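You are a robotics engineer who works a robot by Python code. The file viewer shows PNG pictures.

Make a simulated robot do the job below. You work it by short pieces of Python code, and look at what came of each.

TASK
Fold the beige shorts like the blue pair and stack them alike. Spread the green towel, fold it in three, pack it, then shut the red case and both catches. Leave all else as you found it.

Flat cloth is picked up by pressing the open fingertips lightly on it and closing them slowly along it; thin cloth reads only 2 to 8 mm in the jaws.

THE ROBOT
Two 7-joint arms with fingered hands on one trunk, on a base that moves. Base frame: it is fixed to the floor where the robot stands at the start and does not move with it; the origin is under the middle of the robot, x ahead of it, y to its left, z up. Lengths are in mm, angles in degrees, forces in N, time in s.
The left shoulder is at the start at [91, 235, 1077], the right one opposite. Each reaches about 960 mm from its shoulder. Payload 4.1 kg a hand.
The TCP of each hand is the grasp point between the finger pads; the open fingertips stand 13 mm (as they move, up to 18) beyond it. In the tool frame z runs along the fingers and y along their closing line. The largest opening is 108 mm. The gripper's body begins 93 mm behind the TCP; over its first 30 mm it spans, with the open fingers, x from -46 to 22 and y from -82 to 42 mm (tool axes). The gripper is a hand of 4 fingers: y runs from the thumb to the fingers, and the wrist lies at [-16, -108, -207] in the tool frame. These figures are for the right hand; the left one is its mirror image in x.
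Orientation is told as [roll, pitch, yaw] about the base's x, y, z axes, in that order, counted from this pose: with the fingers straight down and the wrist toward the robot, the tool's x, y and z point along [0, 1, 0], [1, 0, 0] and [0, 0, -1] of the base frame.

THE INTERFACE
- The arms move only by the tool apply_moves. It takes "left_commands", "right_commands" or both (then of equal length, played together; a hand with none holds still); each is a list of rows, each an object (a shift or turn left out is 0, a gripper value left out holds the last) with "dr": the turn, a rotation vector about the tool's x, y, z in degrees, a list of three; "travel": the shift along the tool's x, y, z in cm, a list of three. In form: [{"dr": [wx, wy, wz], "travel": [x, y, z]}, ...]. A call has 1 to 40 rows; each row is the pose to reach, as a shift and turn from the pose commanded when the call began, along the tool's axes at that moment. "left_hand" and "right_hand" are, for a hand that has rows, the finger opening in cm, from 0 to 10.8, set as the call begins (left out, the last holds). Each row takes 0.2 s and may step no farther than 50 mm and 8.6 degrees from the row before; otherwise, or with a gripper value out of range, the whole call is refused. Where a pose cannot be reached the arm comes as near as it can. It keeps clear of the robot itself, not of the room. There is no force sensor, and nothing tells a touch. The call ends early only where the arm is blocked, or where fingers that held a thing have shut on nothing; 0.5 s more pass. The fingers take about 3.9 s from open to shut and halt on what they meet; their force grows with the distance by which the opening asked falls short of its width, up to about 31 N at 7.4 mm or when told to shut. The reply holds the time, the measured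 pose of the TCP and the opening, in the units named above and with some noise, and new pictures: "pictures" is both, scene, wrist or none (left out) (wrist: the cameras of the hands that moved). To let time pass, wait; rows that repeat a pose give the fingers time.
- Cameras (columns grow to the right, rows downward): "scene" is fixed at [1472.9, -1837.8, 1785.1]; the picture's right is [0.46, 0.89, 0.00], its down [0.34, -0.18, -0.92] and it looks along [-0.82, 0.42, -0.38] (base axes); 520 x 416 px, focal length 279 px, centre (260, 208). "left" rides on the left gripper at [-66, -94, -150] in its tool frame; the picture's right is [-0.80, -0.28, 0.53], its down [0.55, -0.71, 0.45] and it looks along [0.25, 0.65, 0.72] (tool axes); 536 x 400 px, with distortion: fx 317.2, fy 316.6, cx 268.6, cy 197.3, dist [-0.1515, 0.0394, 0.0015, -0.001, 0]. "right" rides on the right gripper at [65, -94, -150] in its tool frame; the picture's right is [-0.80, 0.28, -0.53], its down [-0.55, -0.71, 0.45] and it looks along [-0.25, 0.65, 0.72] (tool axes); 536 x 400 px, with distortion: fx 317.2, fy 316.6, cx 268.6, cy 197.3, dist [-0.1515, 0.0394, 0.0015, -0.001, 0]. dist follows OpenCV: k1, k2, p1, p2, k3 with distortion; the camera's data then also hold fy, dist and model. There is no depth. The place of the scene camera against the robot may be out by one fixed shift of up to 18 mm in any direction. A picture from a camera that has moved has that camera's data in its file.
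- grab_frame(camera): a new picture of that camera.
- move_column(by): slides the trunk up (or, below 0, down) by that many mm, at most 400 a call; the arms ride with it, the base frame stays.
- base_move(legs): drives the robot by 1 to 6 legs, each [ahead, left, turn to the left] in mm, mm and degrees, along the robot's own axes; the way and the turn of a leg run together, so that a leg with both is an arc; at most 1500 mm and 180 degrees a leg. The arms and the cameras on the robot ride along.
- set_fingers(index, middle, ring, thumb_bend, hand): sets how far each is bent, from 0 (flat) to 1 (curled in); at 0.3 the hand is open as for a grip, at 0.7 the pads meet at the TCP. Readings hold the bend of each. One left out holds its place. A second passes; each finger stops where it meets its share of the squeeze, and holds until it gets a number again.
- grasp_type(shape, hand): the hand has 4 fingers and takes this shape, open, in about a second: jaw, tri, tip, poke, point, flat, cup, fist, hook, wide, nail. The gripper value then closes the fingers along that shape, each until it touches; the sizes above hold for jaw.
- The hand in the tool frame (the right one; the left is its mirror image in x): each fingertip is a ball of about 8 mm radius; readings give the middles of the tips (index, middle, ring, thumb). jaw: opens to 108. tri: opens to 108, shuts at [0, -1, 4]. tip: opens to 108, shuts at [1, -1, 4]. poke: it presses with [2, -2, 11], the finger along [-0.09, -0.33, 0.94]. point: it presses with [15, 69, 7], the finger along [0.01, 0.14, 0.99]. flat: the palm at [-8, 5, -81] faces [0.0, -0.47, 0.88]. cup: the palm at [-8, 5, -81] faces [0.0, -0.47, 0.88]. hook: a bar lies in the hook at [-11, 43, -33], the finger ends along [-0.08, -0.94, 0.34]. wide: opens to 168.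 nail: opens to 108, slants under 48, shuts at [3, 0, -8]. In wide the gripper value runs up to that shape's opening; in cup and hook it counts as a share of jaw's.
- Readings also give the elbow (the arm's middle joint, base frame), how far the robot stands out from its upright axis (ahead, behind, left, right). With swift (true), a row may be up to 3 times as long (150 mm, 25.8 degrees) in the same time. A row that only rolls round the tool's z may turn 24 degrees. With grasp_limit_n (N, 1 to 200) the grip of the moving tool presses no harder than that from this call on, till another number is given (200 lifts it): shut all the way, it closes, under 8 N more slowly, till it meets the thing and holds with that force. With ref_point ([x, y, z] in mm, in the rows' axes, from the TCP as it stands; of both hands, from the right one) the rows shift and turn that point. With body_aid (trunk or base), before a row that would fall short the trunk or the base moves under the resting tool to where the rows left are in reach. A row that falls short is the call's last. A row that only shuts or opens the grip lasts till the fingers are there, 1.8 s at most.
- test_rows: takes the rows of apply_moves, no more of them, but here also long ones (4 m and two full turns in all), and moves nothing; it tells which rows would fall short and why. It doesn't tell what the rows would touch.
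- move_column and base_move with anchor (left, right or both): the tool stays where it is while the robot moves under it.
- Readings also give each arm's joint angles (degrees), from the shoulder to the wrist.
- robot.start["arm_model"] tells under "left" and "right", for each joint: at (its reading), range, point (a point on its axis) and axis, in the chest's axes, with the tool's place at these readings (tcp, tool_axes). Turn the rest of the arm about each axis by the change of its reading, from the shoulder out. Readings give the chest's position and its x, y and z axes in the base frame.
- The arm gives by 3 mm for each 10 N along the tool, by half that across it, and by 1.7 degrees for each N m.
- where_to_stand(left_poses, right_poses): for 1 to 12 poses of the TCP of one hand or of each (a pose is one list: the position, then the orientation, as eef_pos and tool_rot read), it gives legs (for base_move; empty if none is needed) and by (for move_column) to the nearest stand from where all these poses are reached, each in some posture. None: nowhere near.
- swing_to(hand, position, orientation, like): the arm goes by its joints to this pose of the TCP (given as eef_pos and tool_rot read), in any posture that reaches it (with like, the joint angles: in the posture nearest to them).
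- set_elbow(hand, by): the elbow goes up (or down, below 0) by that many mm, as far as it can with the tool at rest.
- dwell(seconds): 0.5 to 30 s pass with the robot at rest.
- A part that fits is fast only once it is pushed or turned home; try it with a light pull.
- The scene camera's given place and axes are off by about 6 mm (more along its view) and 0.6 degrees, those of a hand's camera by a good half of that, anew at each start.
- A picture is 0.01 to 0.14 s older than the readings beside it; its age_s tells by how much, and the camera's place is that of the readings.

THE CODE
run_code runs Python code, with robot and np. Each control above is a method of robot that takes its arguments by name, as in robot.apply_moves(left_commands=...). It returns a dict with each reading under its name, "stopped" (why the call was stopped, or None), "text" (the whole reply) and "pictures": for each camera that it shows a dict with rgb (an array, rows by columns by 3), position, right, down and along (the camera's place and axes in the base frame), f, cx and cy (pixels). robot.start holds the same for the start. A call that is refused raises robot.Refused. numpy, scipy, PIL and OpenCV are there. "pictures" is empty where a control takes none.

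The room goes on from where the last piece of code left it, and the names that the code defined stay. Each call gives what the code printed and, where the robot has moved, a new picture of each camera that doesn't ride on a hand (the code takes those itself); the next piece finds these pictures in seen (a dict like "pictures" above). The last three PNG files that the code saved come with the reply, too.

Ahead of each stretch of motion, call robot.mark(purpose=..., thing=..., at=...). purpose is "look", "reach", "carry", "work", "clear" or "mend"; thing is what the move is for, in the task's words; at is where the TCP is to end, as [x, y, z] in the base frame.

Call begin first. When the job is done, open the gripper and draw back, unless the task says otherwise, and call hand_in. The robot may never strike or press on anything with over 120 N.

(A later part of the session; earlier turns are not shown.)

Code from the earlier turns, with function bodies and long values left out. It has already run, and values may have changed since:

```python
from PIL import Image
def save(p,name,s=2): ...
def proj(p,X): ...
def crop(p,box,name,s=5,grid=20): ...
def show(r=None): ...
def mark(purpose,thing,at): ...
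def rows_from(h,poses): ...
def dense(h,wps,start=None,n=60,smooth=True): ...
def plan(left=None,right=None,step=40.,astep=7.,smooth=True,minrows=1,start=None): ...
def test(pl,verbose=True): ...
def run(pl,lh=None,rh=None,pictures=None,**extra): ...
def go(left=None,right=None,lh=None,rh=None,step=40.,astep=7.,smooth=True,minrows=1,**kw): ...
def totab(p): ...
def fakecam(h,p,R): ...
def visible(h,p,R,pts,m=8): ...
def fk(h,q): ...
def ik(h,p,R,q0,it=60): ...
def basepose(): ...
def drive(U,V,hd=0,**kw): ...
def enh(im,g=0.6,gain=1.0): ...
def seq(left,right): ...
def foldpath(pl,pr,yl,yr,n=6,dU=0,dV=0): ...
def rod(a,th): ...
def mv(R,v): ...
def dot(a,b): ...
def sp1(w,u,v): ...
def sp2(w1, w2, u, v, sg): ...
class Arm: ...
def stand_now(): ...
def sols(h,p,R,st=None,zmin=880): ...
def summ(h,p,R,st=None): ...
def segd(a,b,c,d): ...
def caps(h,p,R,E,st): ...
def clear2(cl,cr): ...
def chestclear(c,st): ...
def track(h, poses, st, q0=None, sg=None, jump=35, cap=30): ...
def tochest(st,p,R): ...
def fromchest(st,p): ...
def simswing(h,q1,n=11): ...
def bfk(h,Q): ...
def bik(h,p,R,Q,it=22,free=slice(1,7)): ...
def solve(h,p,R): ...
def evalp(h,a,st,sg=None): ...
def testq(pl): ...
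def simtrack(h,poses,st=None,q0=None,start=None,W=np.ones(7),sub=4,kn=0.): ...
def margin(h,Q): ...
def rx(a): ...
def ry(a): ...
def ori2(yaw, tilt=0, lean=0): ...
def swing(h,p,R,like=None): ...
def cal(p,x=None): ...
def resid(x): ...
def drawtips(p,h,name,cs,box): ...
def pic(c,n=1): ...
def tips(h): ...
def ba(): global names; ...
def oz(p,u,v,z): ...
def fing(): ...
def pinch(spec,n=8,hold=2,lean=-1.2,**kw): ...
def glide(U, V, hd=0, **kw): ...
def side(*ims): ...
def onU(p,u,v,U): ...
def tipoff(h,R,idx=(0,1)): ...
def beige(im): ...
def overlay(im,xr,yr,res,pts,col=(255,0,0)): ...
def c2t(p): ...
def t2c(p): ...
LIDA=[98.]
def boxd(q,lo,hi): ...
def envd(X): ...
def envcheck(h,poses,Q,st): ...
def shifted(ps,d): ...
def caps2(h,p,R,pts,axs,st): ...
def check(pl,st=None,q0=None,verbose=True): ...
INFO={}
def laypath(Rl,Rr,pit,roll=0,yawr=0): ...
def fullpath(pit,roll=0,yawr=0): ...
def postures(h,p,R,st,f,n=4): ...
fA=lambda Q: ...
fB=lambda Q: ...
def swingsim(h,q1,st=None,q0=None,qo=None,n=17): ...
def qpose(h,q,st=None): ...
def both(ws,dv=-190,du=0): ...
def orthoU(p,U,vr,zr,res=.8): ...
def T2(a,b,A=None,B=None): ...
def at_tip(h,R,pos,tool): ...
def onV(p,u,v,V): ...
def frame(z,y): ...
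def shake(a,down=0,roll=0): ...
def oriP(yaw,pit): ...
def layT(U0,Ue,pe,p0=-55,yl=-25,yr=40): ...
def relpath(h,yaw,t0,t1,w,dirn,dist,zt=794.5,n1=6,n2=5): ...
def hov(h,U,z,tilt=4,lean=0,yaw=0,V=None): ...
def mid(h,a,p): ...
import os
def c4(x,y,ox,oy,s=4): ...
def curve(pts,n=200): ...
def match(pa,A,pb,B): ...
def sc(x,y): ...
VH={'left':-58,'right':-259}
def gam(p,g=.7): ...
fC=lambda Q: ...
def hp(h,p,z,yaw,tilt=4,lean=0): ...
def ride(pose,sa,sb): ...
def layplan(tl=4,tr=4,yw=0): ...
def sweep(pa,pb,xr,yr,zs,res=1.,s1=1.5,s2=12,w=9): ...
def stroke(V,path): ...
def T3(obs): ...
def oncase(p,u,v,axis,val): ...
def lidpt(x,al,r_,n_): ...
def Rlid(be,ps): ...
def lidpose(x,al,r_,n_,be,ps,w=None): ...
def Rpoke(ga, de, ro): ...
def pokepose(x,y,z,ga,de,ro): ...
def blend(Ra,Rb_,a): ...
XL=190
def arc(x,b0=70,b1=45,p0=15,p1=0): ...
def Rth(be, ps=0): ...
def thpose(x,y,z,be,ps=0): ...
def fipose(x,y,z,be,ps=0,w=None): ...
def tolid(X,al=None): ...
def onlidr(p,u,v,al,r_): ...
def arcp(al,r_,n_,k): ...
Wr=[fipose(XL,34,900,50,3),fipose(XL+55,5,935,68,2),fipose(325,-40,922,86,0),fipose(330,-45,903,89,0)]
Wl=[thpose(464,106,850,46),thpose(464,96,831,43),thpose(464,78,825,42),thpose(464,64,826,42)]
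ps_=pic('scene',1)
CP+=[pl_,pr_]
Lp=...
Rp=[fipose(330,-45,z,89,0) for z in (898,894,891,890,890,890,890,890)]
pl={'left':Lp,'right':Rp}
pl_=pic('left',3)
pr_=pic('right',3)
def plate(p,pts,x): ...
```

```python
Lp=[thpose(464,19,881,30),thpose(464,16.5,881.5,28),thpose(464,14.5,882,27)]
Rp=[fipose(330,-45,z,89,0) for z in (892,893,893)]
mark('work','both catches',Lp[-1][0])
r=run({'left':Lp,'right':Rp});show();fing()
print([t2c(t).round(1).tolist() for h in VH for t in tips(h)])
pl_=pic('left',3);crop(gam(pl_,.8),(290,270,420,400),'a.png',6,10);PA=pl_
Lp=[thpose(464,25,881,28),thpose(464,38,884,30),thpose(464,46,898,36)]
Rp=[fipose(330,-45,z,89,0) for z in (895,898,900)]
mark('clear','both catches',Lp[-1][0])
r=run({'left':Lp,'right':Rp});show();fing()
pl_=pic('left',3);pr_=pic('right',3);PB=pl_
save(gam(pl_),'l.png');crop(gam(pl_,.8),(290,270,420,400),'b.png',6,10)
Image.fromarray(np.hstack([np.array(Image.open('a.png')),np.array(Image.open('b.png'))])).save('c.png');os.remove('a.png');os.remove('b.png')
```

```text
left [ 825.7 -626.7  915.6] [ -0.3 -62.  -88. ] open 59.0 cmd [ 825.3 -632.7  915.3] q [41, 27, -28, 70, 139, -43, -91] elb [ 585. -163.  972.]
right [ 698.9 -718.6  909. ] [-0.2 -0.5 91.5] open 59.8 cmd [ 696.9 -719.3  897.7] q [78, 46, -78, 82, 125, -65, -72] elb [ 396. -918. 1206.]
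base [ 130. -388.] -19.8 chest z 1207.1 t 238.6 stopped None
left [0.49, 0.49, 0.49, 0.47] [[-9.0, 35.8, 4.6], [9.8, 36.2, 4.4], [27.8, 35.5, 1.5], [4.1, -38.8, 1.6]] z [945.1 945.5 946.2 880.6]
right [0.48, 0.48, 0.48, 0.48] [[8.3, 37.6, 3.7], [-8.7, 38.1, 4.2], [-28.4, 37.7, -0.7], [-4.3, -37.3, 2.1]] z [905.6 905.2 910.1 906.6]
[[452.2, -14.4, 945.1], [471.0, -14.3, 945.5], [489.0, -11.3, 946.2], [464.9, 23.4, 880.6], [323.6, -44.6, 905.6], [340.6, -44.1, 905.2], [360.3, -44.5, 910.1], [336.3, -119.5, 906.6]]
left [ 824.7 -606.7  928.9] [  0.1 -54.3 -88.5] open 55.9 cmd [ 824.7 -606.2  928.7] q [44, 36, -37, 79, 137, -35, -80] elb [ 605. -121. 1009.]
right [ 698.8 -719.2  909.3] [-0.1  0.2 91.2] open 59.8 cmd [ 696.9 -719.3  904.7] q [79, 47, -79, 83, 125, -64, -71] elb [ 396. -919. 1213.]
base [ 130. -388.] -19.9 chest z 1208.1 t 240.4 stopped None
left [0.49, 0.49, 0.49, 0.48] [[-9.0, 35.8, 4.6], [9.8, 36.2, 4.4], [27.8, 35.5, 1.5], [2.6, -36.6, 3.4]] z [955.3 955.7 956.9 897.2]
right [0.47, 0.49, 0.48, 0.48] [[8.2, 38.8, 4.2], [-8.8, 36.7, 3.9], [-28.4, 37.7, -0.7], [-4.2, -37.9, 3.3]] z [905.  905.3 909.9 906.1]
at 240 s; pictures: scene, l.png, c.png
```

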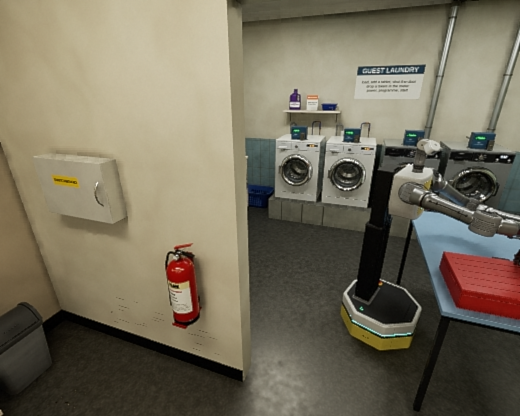

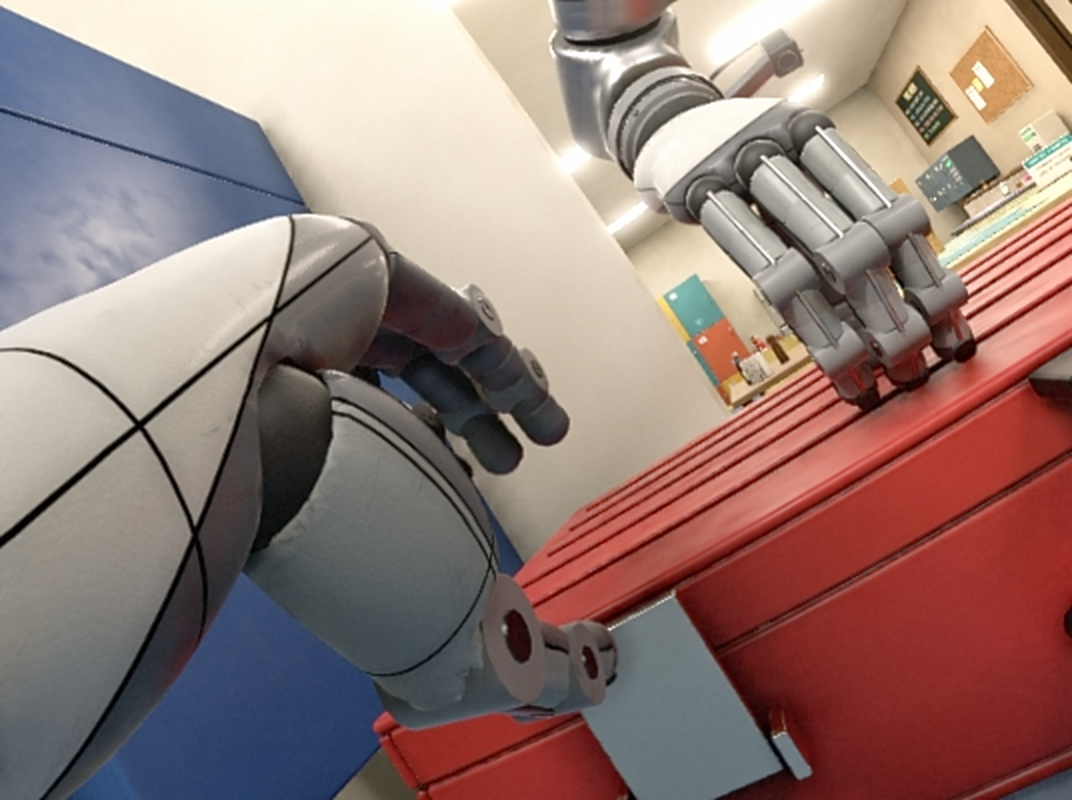

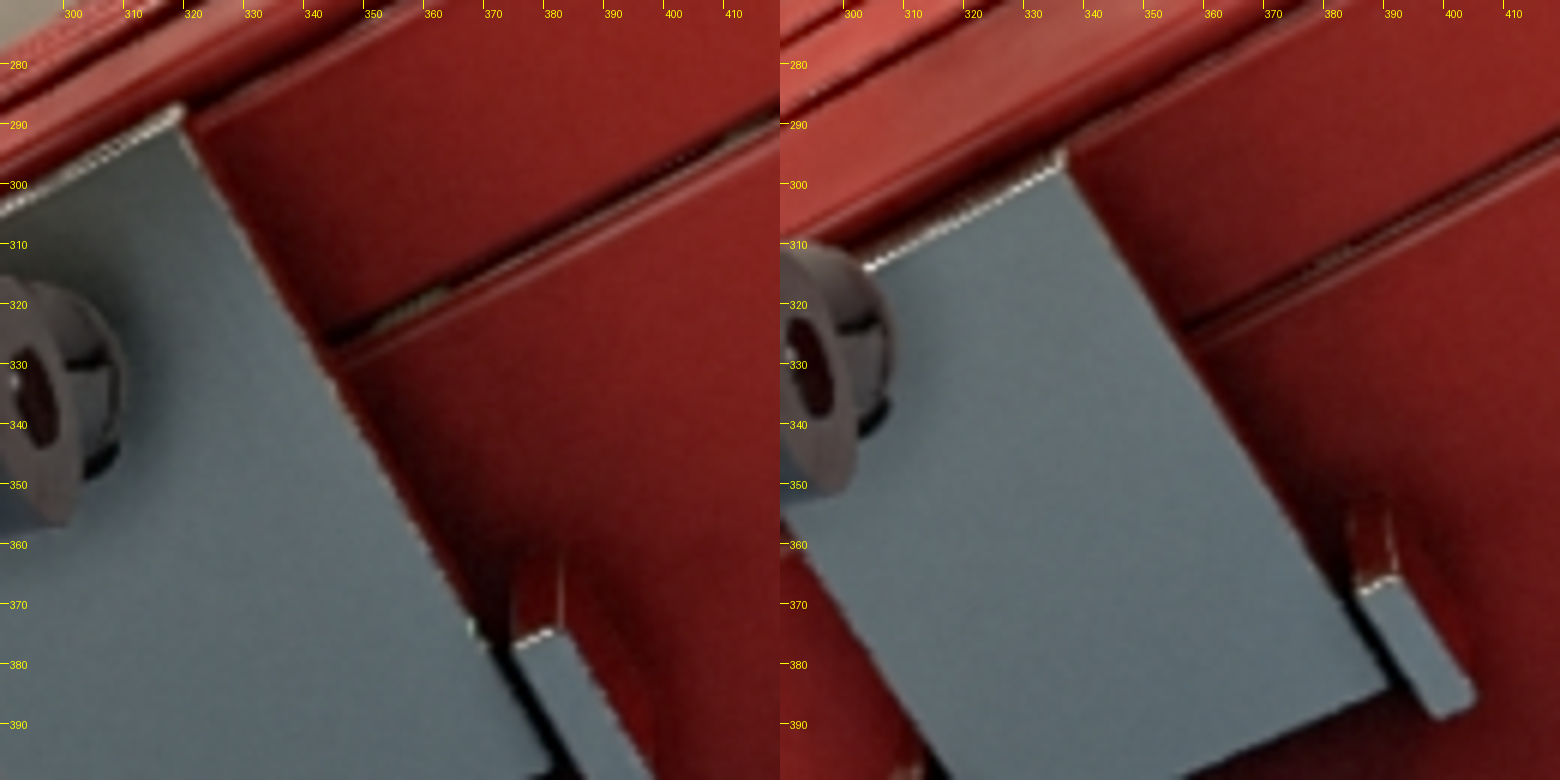

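```python
print(plate(PB,[(336.5,297.5),(357,328),(391,384)],442),plate(PA,[(319,290),(344,328),(381,395)],442))
print('seam',oncase(PB,370,317.5,1,2),'lug',plate(PB,[(391.5,365.5),(405.5,386)],435))
Wr=[fipose(322,-42,925,86,0),fipose(230,15,950,65,0),fipose(130,85,905,42,0),fipose(104,100,845,35,0),fipose(104,84,828,34,0),fipose(104,63,826,34,0)]
Wl=[thpose(464,48,908,40),thpose(460,42,930,55),thpose(420,15,942,72),thpose(350,-20,935,85),thpose(318,-27,918,89),thpose(315,-27,909,90)]
pl=plan(Wl,Wr,step=35);q=check(pl);print(testq(pl)[:200])
Rp=[fipose(104,y,z,b,0) for y,z,b in((63,832,33),(62,840,32),(58,851,30),(50,863,28),(41,872,26),(33,877,25),(27,879,24),(22,880,23),(15,881,22))]
check({'right':Rp,'left':[thpose(315,-27,896,90)]*len(Rp)},q0=q)
```

```text
[[442.0, 18.7, 891.7], [442.0, 16.4, 869.5], [442.0, 19.4, 831.1]] [[442.0, 18.7, 891.0], [442.0, 14.1, 867.8], [442.0, 17.4, 831.1]]
seam [435.    2.  865.8] lug [[435.0, 23.5, 843.8], [435.0, 21.0, 827.3]]
left n13 err 0 margin 18(j3 r12) qend [117, 17, -129, 94, 136, 0, -7] elb [597, -387, 1376] chest 252 lid 9(r12 fing) wall 115(r12 palm) table 155(r0 cam)
right n13 err 0 margin 10(j4 r8) qend [99, 22, -114, 132, 76, -72, 19] elb [498, -757, 1276] chest 112 lid 16(r12 fing) wall 98(r12 palm) table 110(r12 palm)
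arms 85 fore-fore r12
every row is in reach
right n9 err 0 margin 9(j4 r8) qend [106, 23, -114, 135, 85, -79, 18] elb [494, -741, 1326] chest 120 lid 1(r8 fing) wall 102(r0 palm) table 115(r0 palm)
left n9 err 0 margin 17(j3 r0) qend [116, 16, -130, 94, 136, 1, -8] elb [598, -392, 1367] chest 254 lid -4(r0 fing) wall 102(r0 palm) table 181(r0 palm)
arms 79 fore-palm r8
at 240 s; pictures: scene
```

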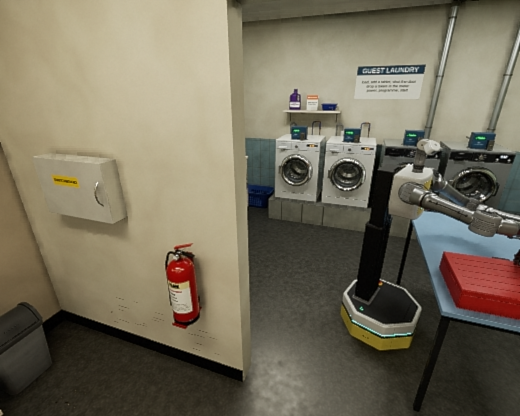

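```python
for be,ps in((78,0),(85,-12),(80,-12),(88,-20)):
    Wl=[thpose(464,48,908,40),thpose(460,42,930,52,ps*.3),thpose(420,15,942,66,ps*.7),thpose(350,-20,935,be-3,ps),thpose(318,-27,918,be,ps),thpose(315,-27,909,be,ps)]
    pl=plan(Wl,Wr,step=35);check(pl,verbose=False);print(be,ps,INFO['txt'].split('\n')[0],INFO['arms'].round())
```

```text
78 0 left n13 err 0 margin 20(j3 r12) qend [113, 23, -127, 99, 143, 12, -21] elb [622, -348, 1367] chest 266 lid 15(r12 fing) wall 112(r12 palm) table 154(r0 cam) 76.0
85 -12 left n13 err 0 margin 30(j5 r0) qend [97, 30, -105, 91, 120, -17, -6] elb [664, -289, 1284] chest 304 lid 10(r12 fing) wall 110(r12 palm) table 155(r0 cam) 105.0
80 -12 left n13 err 0 margin 29(j5 r0) qend [96, 32, -105, 94, 121, -12, -9] elb [668, -273, 1279] chest 309 lid 12(r12 fing) wall 109(r12 palm) table 154(r0 cam) 105.0
88 -20 left n13 err 0 margin 29(j5 r0) qend [88, 29, -92, 83, 123, -34, -11] elb [671, -280, 1231] chest 310 lid 6(r12 fing) wall 105(r12 palm) table 155(r0 cam) 105.0
at 240 s; pictures: none, as the robot has not moved
```

```python
be,ps=88,-12
Wl=[thpose(464,48,908,40),thpose(460,42,930,52,ps*.3),thpose(420,15,945,66,ps*.7),thpose(350,-20,940,be-3,ps),thpose(312,-27,923,be,ps),thpose(308,-27,913,be,ps)]
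pl=plan(Wl,Wr,step=35);q=check(pl);print(testq(pl)[:100])
mark('reach','both catches',pl['right'][-1][0])
r=run(pl);show();fing()
print([t2c(t).round(1).tolist() for h in VH for t in tips(h)])
pl_=pic('left',3);pr_=pic('right',3);ps_=pic('scene',1)
save(gam(pl_),'l.png');save(gam(pr_),'r.png');crop(ps_,(380,130,520,330),'s.png',5)
```

```text
left n13 err 0 margin 30(j5 r0) qend [99, 29, -106, 91, 120, -19, -3] elb [660, -300, 1294] chest 299 lid 12(r12 fing) wall 114(r12 palm) table 155(r0 cam)
right n13 err 0 margin 10(j4 r8) qend [99, 22, -114, 132, 76, -72, 19] elb [499, -756, 1276] chest 112 lid 16(r12 fing) wall 98(r12 palm) table 110(r12 palm)
arms 105 fing-fing r0
every row is in reach
left [ 672.2 -700.7  917.5] [-12.1  -2.3 -88.5] open 55.9 cmd [ 671.6 -699.9  917.6] q [100, 29, -108, 92, 121, -18, -4] elb [ 657. -302. 1302.]
right [ 469.3 -596.2  859.6] [-0.3 55.9 90.8] open 60.5 cmd [ 467.9 -596.9  859.7] q [99, 22, -114, 132, 75, -72, 20] elb [ 496. -757. 1276.]
base [ 130. -388.] -19.8 chest z 1208.0 t 243.7 stopped None
left [0.49, 0.49, 0.49, 0.48] [[-9.0, 35.8, 4.6], [9.8, 36.2, 4.4], [27.8, 35.5, 1.5], [2.6, -36.6, 3.4]] z [916.3 912.6 911.6 912.2]
right [0.48, 0.48, 0.48, 0.48] [[8.7, 37.7, 3.8], [-9.4, 38.4, 3.9], [-28.4, 37.7, -0.7], [-4.2, -37.9, 3.3]] z [826.2 825.6 828.9 889.1]
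[[296.1, -99.6, 916.3], [314.5, -100.1, 912.6], [332.7, -99.4, 911.6], [307.5, -27.3, 912.2], [96.9, 63.8, 826.2], [115.0, 64.0, 825.6], [134.0, 67.3, 828.9], [109.4, 21.7, 889.1]]
at 244 s; pictures: scene, l.png, r.png, s.png
```

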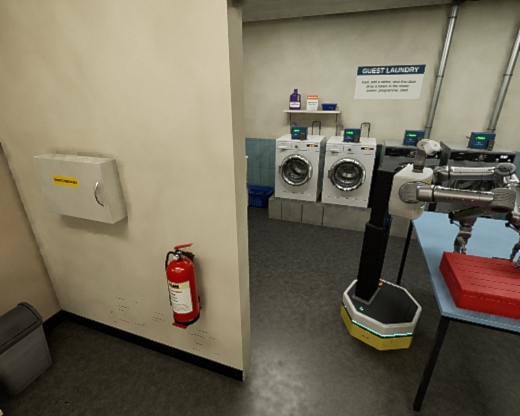

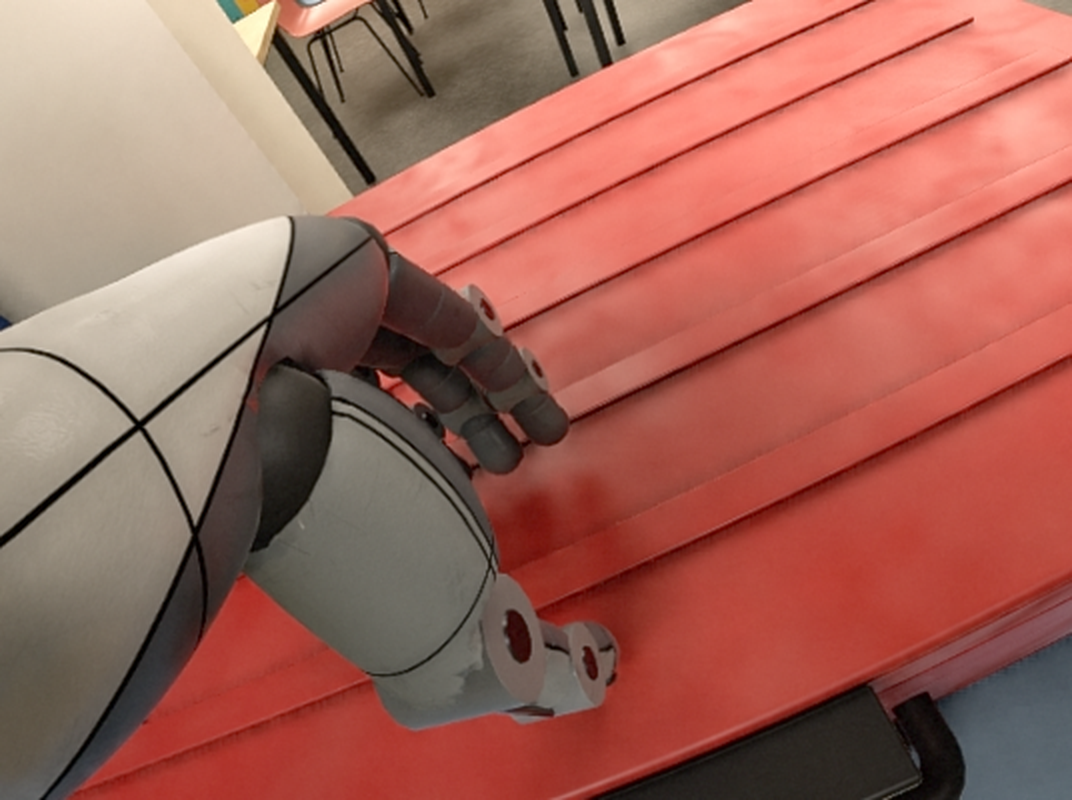

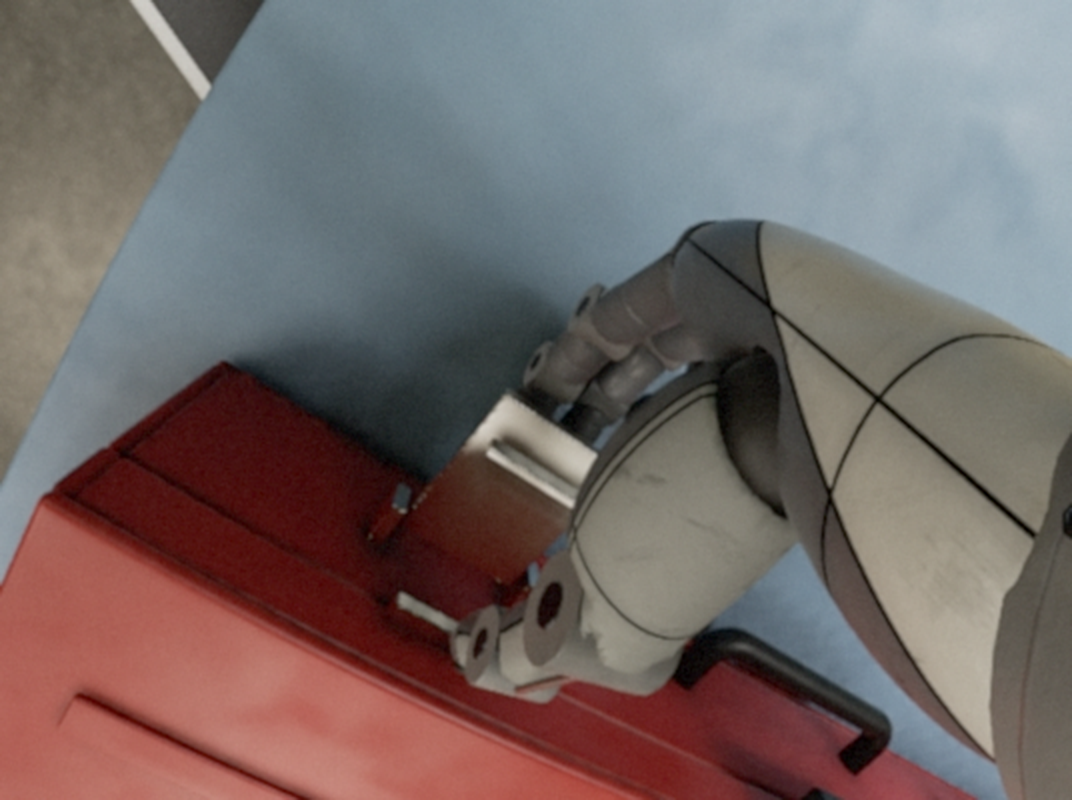

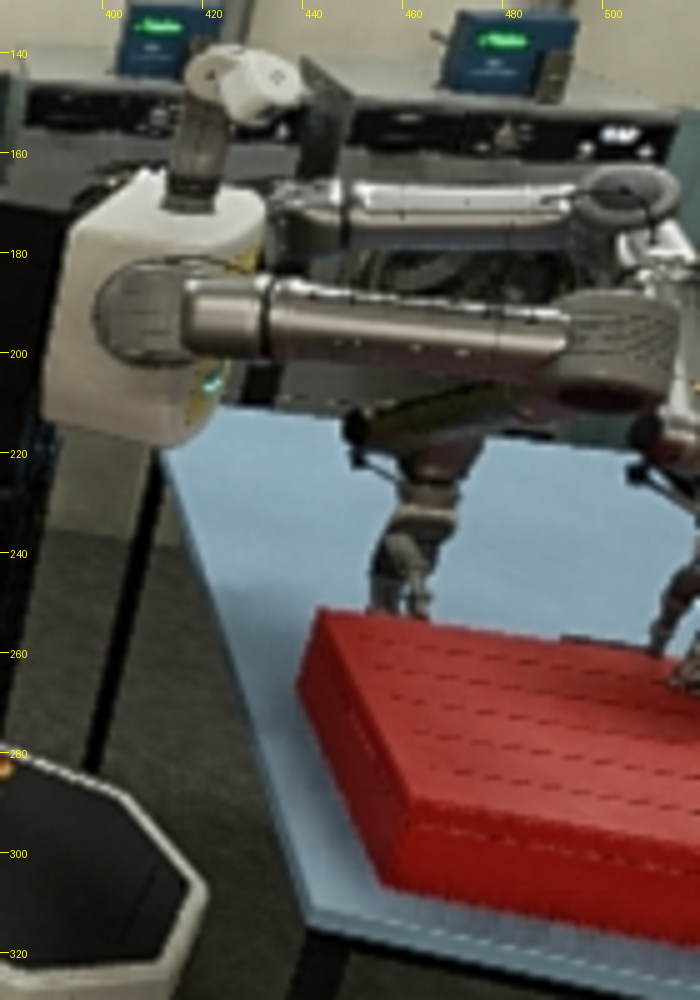

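```python
Rp=[fipose(103,y,z,b,0) for y,z,b in((63,832,33),(62,840,32),(58,851,30),(50,863,28),(41,872,26),(33,877,25),(27,879,24),(22,880,23),(18,880.5,22),(15,881,22))]
Lp=[thpose(308,-27,z,be,ps) for z in (906,901,897,895,895,895,895,895,895,895)]
mark('work','both catches',Rp[-1][0])
r=run({'left':Lp,'right':Rp});show();fing()
print([t2c(t).round(1).tolist() for h in VH for t in tips(h)])
pl_=pic('left',3);pr_=pic('right',4);PA=pr_
save(gam(pr_),'r.png');crop(gam(pr_,.7),(170,130,320,280),'c.png',7,10)
```

```text
left [ 673.1 -702.6  910.1] [-11.5  -1.9 -88.2] open 55.4 cmd [ 671.6 -699.9  899.6] q [100, 28, -108, 91, 120, -18, -3] elb [ 656. -308. 1296.]
right [ 467.6 -632.4  918.4] [-0.3 67.4 91. ] open 61.5 cmd [ 467.9 -637.5  917.7] q [106, 22, -113, 135, 85, -79, 18] elb [ 491. -743. 1325.]
base [ 130. -388.] -19.8 chest z 1207.9 t 246.3 stopped None
left [0.49, 0.48, 0.49, 0.5] [[-9.0, 35.8, 4.6], [10.0, 36.7, 4.2], [27.8, 35.5, 1.5], [3.0, -34.1, 2.6]] z [908.6 905.2 904.3 905.8]
right [0.48, 0.46, 0.48, 0.48] [[8.7, 37.7, 3.8], [-10.4, 39.8, 3.4], [-28.4, 37.7, -0.7], [-4.2, -37.9, 3.3]] z [882.1 880.4 883.9 952.1]
[[297.1, -101.6, 908.6], [315.8, -102.5, 905.2], [333.8, -101.2, 904.3], [308.8, -31.7, 905.8], [94.3, 20.6, 882.1], [113.4, 21.7, 880.4], [131.4, 24.7, 883.9], [107.0, -8.0, 952.1]]
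at 246 s; pictures: scene, r.png, c.png
```

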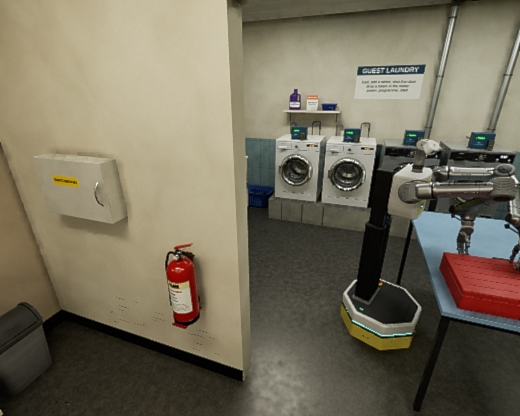

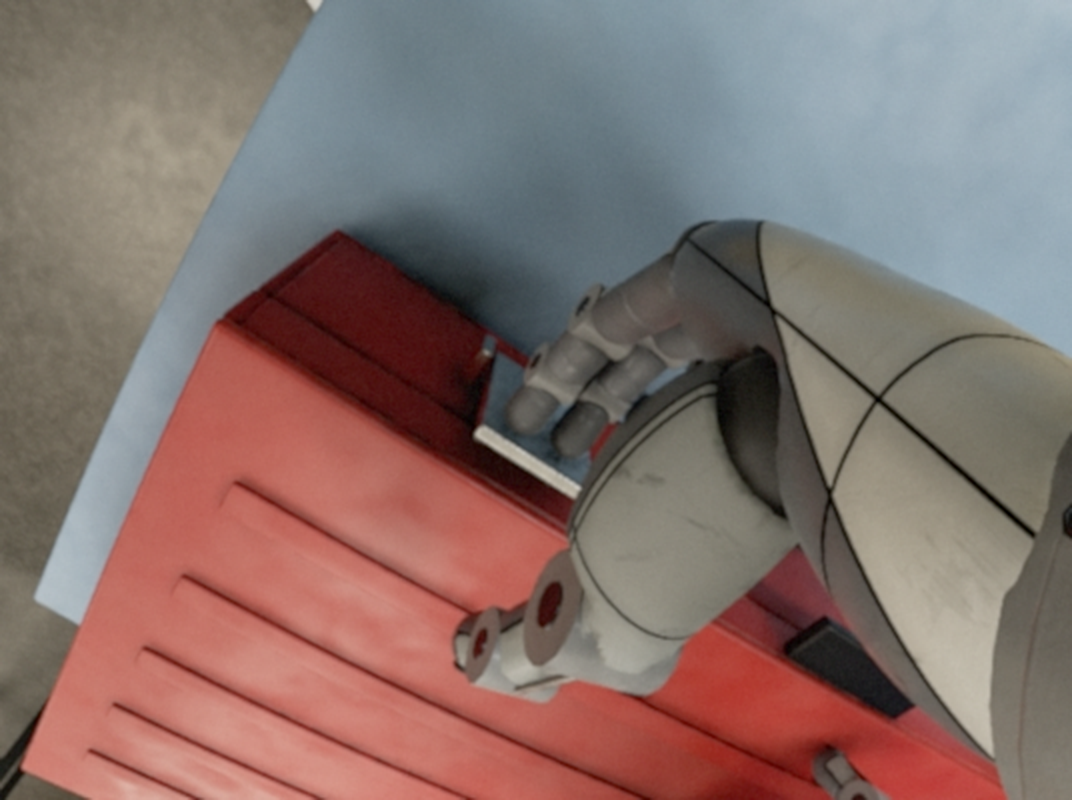

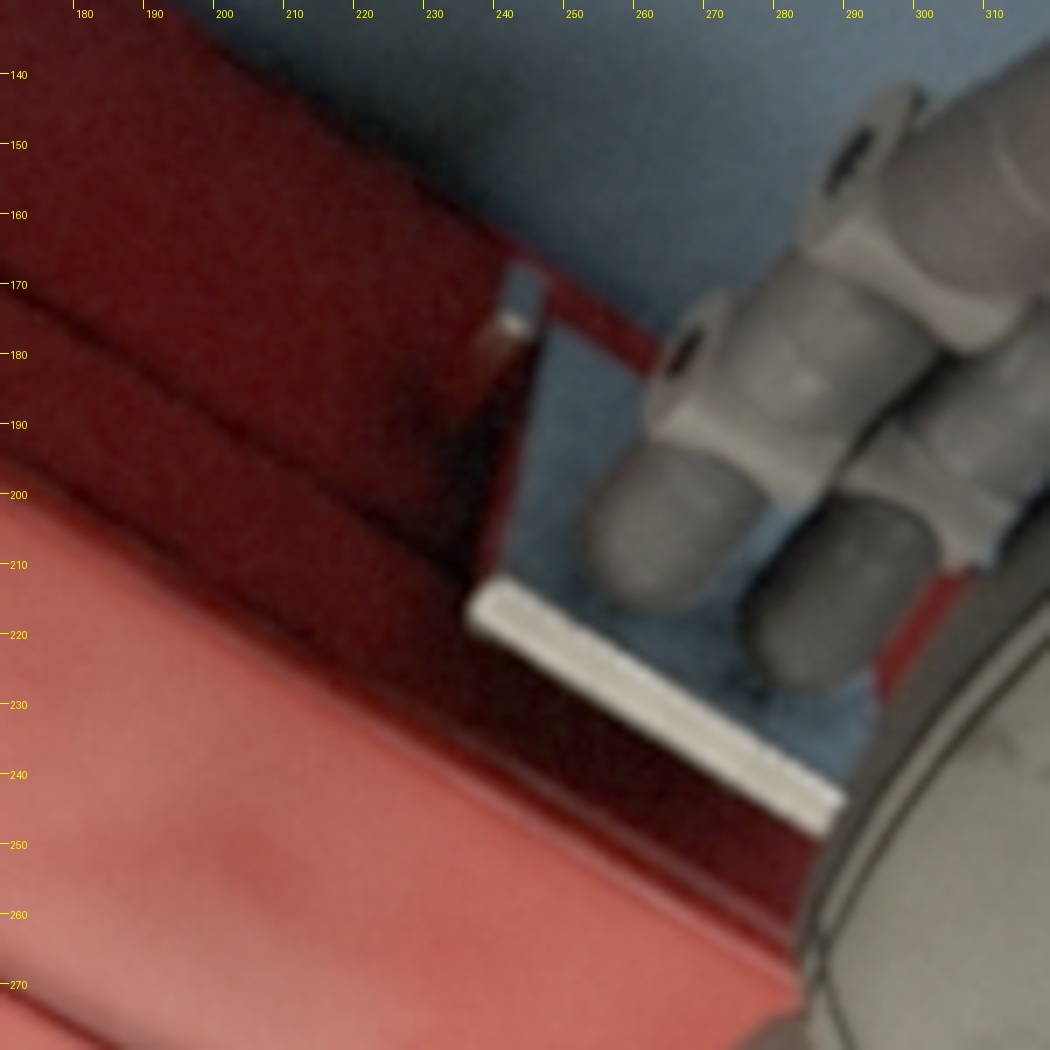

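```python
print('top outer',oncase(PA,240.5,211.5,2,891.3),'top inner',oncase(PA,236,218,2,891.3),'bottom outer',oncase(PA,248.5,174.5,2,831))
print('lug top outer',oncase(PA,242.5,176,2,840),'lug bottom outer',oncase(PA,244.5,167,2,824),'seam',oncase(PA,230,209,2,864.5),oncase(PA,175,173,2,864.5),'lid edge',oncase(PA,240,240.5,2,888),'wall foot',oncase(PA,225,153,2,780))
print('corner',oncase(PA,109,160.5,2,893),oncase(PA,169,116,2,780),oncase(PA,11,385,2,893))
```

```text
top outer [ 81.1  11.9 891.3] top inner [ 81.6   6.  891.3] bottom outer [ 81.4   9.7 831. ]
lug top outer [ 76.8   9.7 840. ] lug bottom outer [ 76.2  10.1 824. ] seam [ 80.5  -6.8 864.5] [ 33.2  -6.6 864.5] lid edge [ 94.9  -9.7 888. ] wall foot [ 60.   -8.1 780. ]
corner [ -3.9  -7.9 893. ] [ -2.3  -9.3 780. ] [-7.000e-01 -3.707e+02  8.930e+02]
at 246 s; pictures: none, as the robot has not moved
```

```python
Rp=[fipose(103,y,z,b,0) for y,z,b in((12.5,881.5,20),(10.5,882,19))]
Lp=[thpose(308,-27,894.5,be,ps)]*2
mark('work','both catches',Rp[-1][0])
r=run({'left':Lp,'right':Rp});show();fing()
print([t2c(t).round(1).tolist() for h in VH for t in tips(h)])
PA=pic('right',4);crop(gam(PA,.7),(190,130,320,280),'a.png',6,10)
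Rp=[fipose(103,y,z,b,0) for y,z,b in((21,881,20),(34,885,23),(48,900,28))]
Lp=[thpose(308,-27,z,be,ps) for z in (897,906,925)]
mark('clear','both catches',Rp[-1][0])
r=run({'left':Lp,'right':Rp});show();fing()
PB=pic('right',4);crop(gam(PB,.7),(170,150,300,300),'b.png',6,10);save(gam(PB),'r.png')
Image.fromarray(np.hstack([np.array(Image.open('a.png')),np.array(Image.open('b.png'))])).save('c.png');os.remove('a.png');os.remove('b.png')
```

```text
left [ 673.4 -703.3  909.8] [-11.5  -1.8 -88.4] open 54.1 cmd [ 671.6 -699.9  899.1] q [99, 28, -108, 90, 120, -18, -3] elb [ 656. -308. 1295.]
right [ 467.8 -634.4  919.3] [ 0.4 70.1 91.7] open 61.0 cmd [ 467.9 -640.1  919.2] q [106, 20, -113, 134, 86, -81, 18] elb [ 495. -731. 1323.]
base [ 130. -388.] -19.8 chest z 1207.9 t 247.2 stopped None
left [0.49, 0.5, 0.49, 0.51] [[-9.0, 35.8, 4.6], [9.8, 34.7, 4.5], [27.8, 35.5, 1.5], [2.9, -32.0, 3.1]] z [908.2 904.5 903.9 905.2]
right [0.48, 0.46, 0.48, 0.48] [[8.6, 36.9, 4.1], [-9.9, 39.3, 4.9], [-28.4, 37.7, -0.7], [-4.2, -37.9, 3.3]] z [883.2 880.7 884.  953.8]
[[297.2, -102.2, 908.2], [315.7, -101.1, 904.5], [333.9, -101.9, 903.9], [309.0, -34.4, 905.2], [94.4, 16.3, 883.2], [112.9, 16.4, 880.7], [131.4, 21.1, 884.0], [107.3, -8.4, 953.8]]
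left [ 672.  -699.8  929.7] [-12.   -2.1 -88.5] open 54.7 cmd [ 671.6 -699.9  929.6] q [101, 30, -107, 93, 120, -19, -2] elb [ 656. -298. 1309.]
right [ 467.8 -607.1  935.1] [ 0.  62.1 91.2] open 59.5 cmd [ 467.1 -608.3  935.4] q [107, 24, -108, 136, 87, -78, 18] elb [ 487. -746. 1338.]
base [ 130. -388.] -19.8 chest z 1207.9 t 249.0 stopped None
left [0.49, 0.49, 0.49, 0.51] [[-9.4, 34.8, 4.0], [10.5, 36.0, 4.1], [28.5, 36.6, 1.1], [3.5, -36.5, 2.9]] z [929.  924.8 924.  924.8]
right [0.48, 0.48, 0.48, 0.48] [[8.6, 36.9, 4.1], [-10.4, 37.9, 5.2], [-28.4, 37.7, -0.7], [-4.2, -37.9, 3.3]] z [900.6 899.2 902.1 967.1]
at 249 s; pictures: scene, r.png, c.png
```

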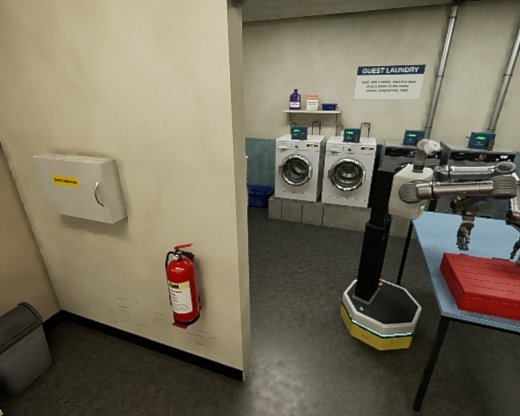

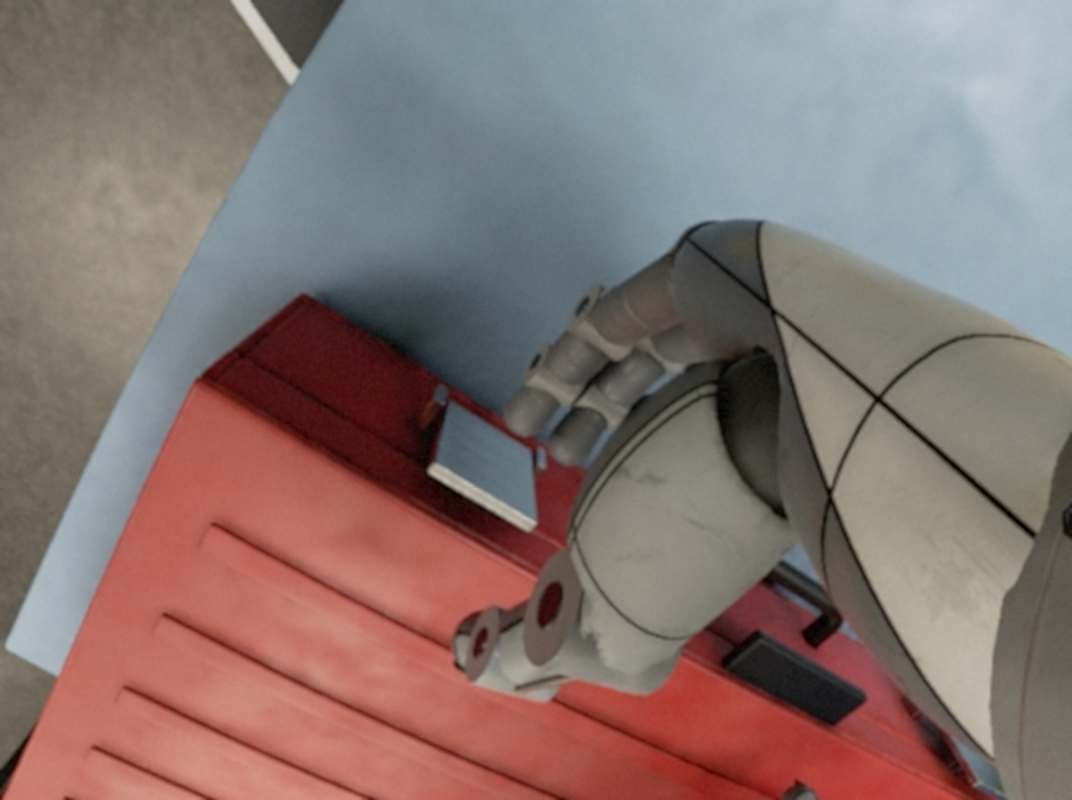

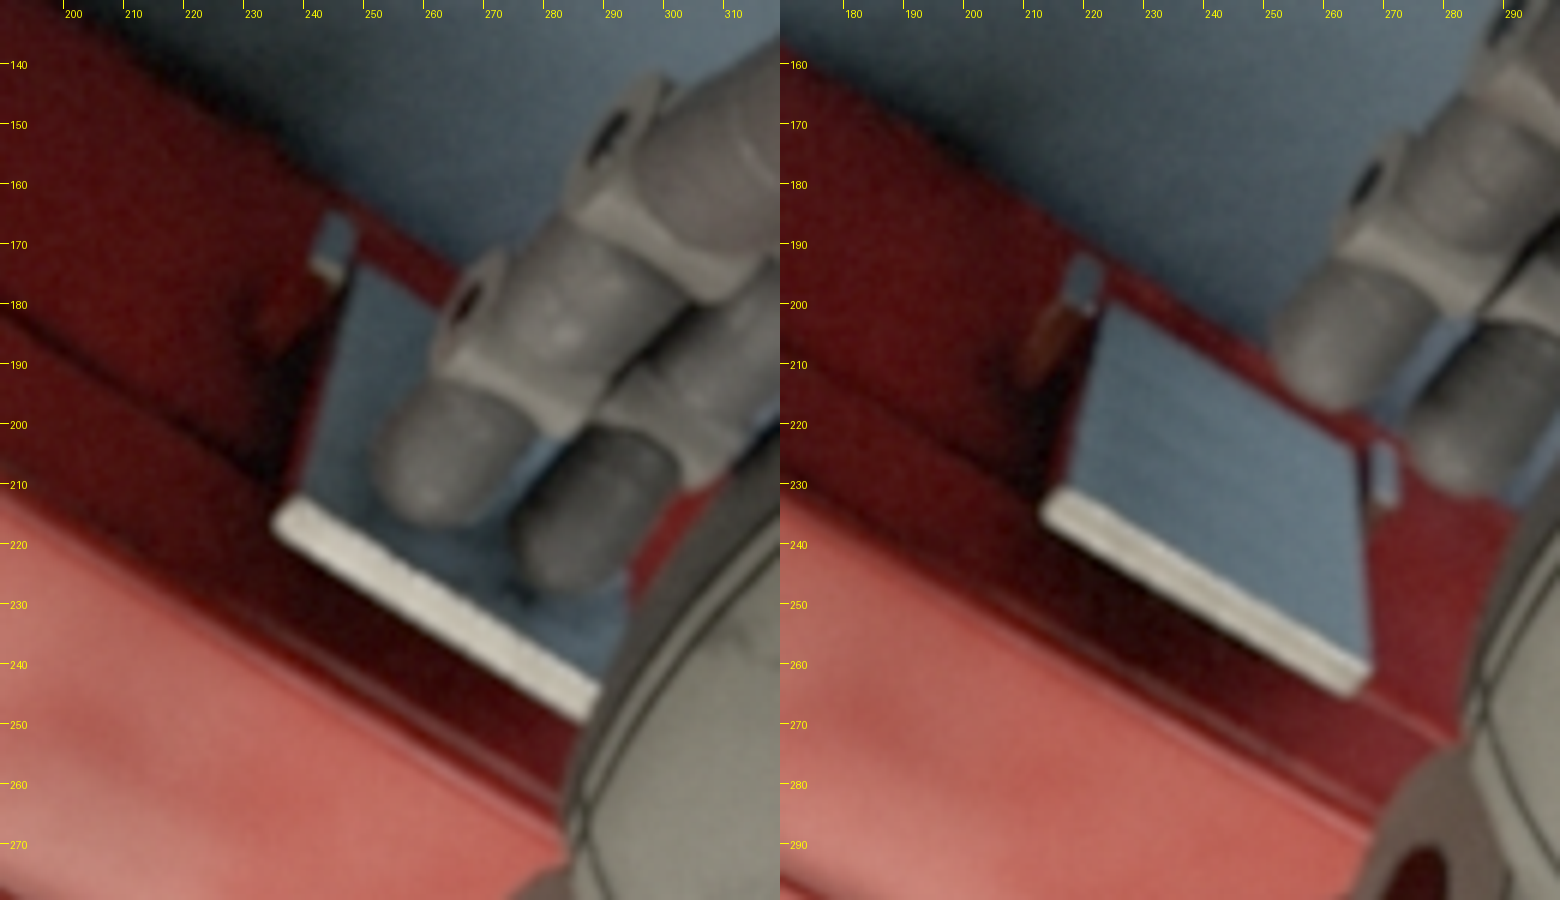

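```python
from scipy.optimize import least_squares
PB=pic('right',10)
crop(gam(PB,.7),(205,185,280,275),'c.png',12,5)
def fitplate(p,uv,x0,Lp_=None):
    def res(v):
        x,y,z,tilt,Lg,yaw=v;t=np.radians(tilt);Lg_=Lp_ or Lg
        P_=[]
        for dx,l in((-22,Lg_),(22,Lg_),(22,0),(-22,0)):
            P_.append(c2t([x+dx,y+l*np.sin(t)+dx*np.radians(yaw),z+l*np.cos(t)]))
        return np.r_[(proj(p,np.array(P_))-uv).ravel(),(Lg-60)*.02,yaw*.3,(z-831)*.5]
    s=least_squares(res,[x0,10,831,0,60,0]);return s.x.round(1),s.fun.round(1)
uv=np.array([(217.3,230),(268,260.3),(265.3,224.6),(224.3,199.3)])
print(fitplate(PB,uv,104,60));print(fitplate(PB,uv,104))
print('seam',oncase(PB,175,214.5,2,864.5),oncase(PB,278,272,2,864.5),'lugs',oncase(PB,219.5,200.5,2,840),oncase(PB,270.3,233,2,840),oncase(PB,220.5,192,2,824),oncase(PB,270,223,2,824))
print('corner',oncase(PB,97,190.5,2,893),oncase(PB,151,147,2,780))
```

```text
(array([103.5,   6.1, 832. ,   3.7,  60. ,   1. ]), array([ 0.6,  0.6, -0.4, -0.4, -0.6, -0.3,  0.3, -0. ,  0. ,  0.3,  0.5]))
(array([103.5,   6. , 831.9,   3.9,  60.5,   1. ]), array([ 0.6,  0.6, -0.3, -0.4, -0.7, -0.3,  0.2, -0.1,  0. ,  0.3,  0.5]))
seam [ 51.4 -14.7 864.5] [152.8 -10.4 864.5] lugs [ 77.3   5.7 840. ] [132.3   5.9 840. ] [ 75.7   5.9 824. ] [131.4   7.  824. ]
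corner [ -4.5 -14.4 893. ] [ -3.2 -14.4 780. ]
at 249 s; pictures: c.png
```

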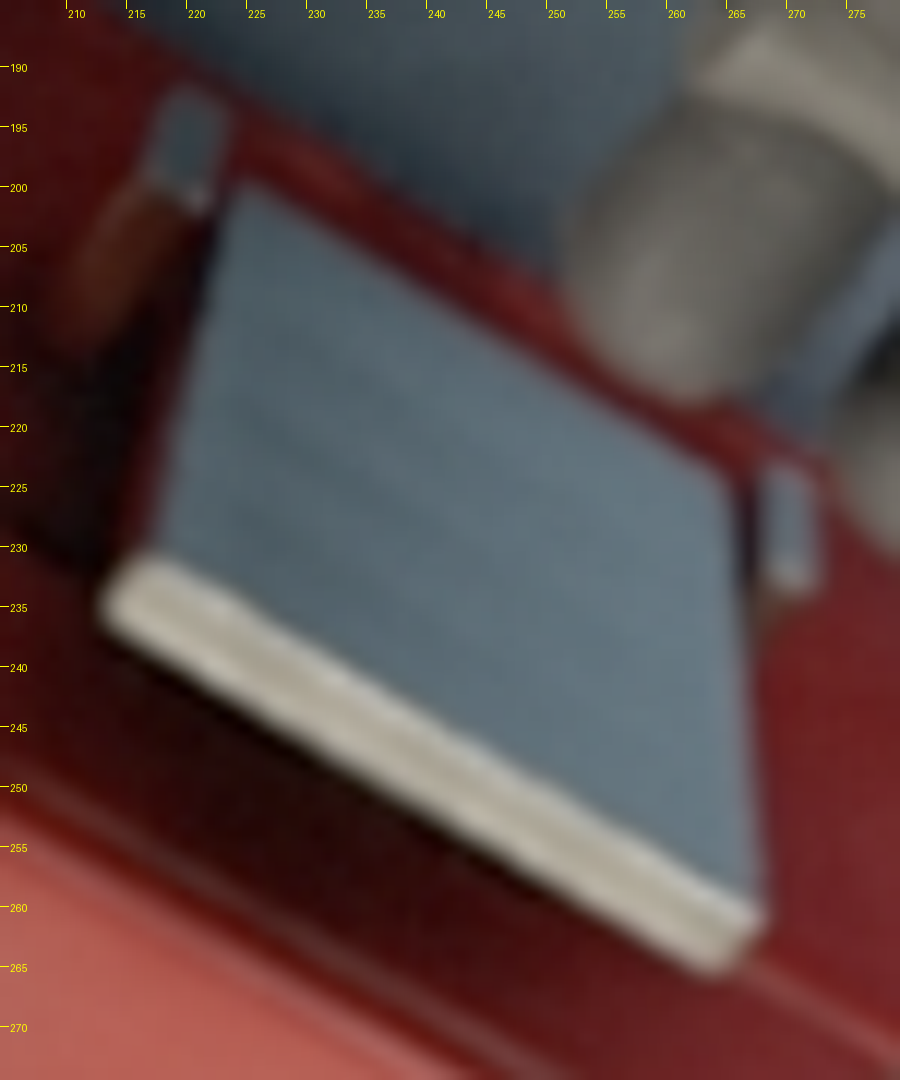

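```python
print([(i,p['h'],p['position'].round().tolist()) for i,p in enumerate(CP)])
PO=CP[9]
crop(gam(PO,.8),(135,15,275,155),'a.png',7,10)
PA_=PA
crop(gam(PA_,.7),(225,160,305,255),'b.png',10,5)
A_=np.array(Image.open('a.png'));B_=np.array(Image.open('b.png'));H=max(A_.shape[0],B_.shape[0])
pad=lambda X:np.vstack([X,np.zeros((H-X.shape[0],X.shape[1],3),np.uint8)])
Image.fromarray(np.hstack([pad(A_),pad(B_)])).save('c.png');os.remove('a.png');os.remove('b.png')
```

```text
[(0, 'right', [607.0, -371.0, 1180.0]), (1, 'left', [732.0, -758.0, 1018.0]), (2, 'right', [726.0, -848.0, 1021.0]), (3, 'left', [706.0, -758.0, 1035.0]), (4, 'left', [706.0, -758.0, 1185.0]), (5, 'right', [740.0, -836.0, 1182.0]), (6, 'left', [756.0, -392.0, 950.0]), (7, 'right', [456.0, -1118.0, 1415.0]), (8, 'left', [757.0, -391.0, 950.0]), (9, 'right', [484.0, -637.0, 1076.0]), (10, 'left', [758.0, -424.0, 886.0]), (11, 'right', [635.0, -815.0, 1060.0])]
at 249 s; pictures: c.png
```

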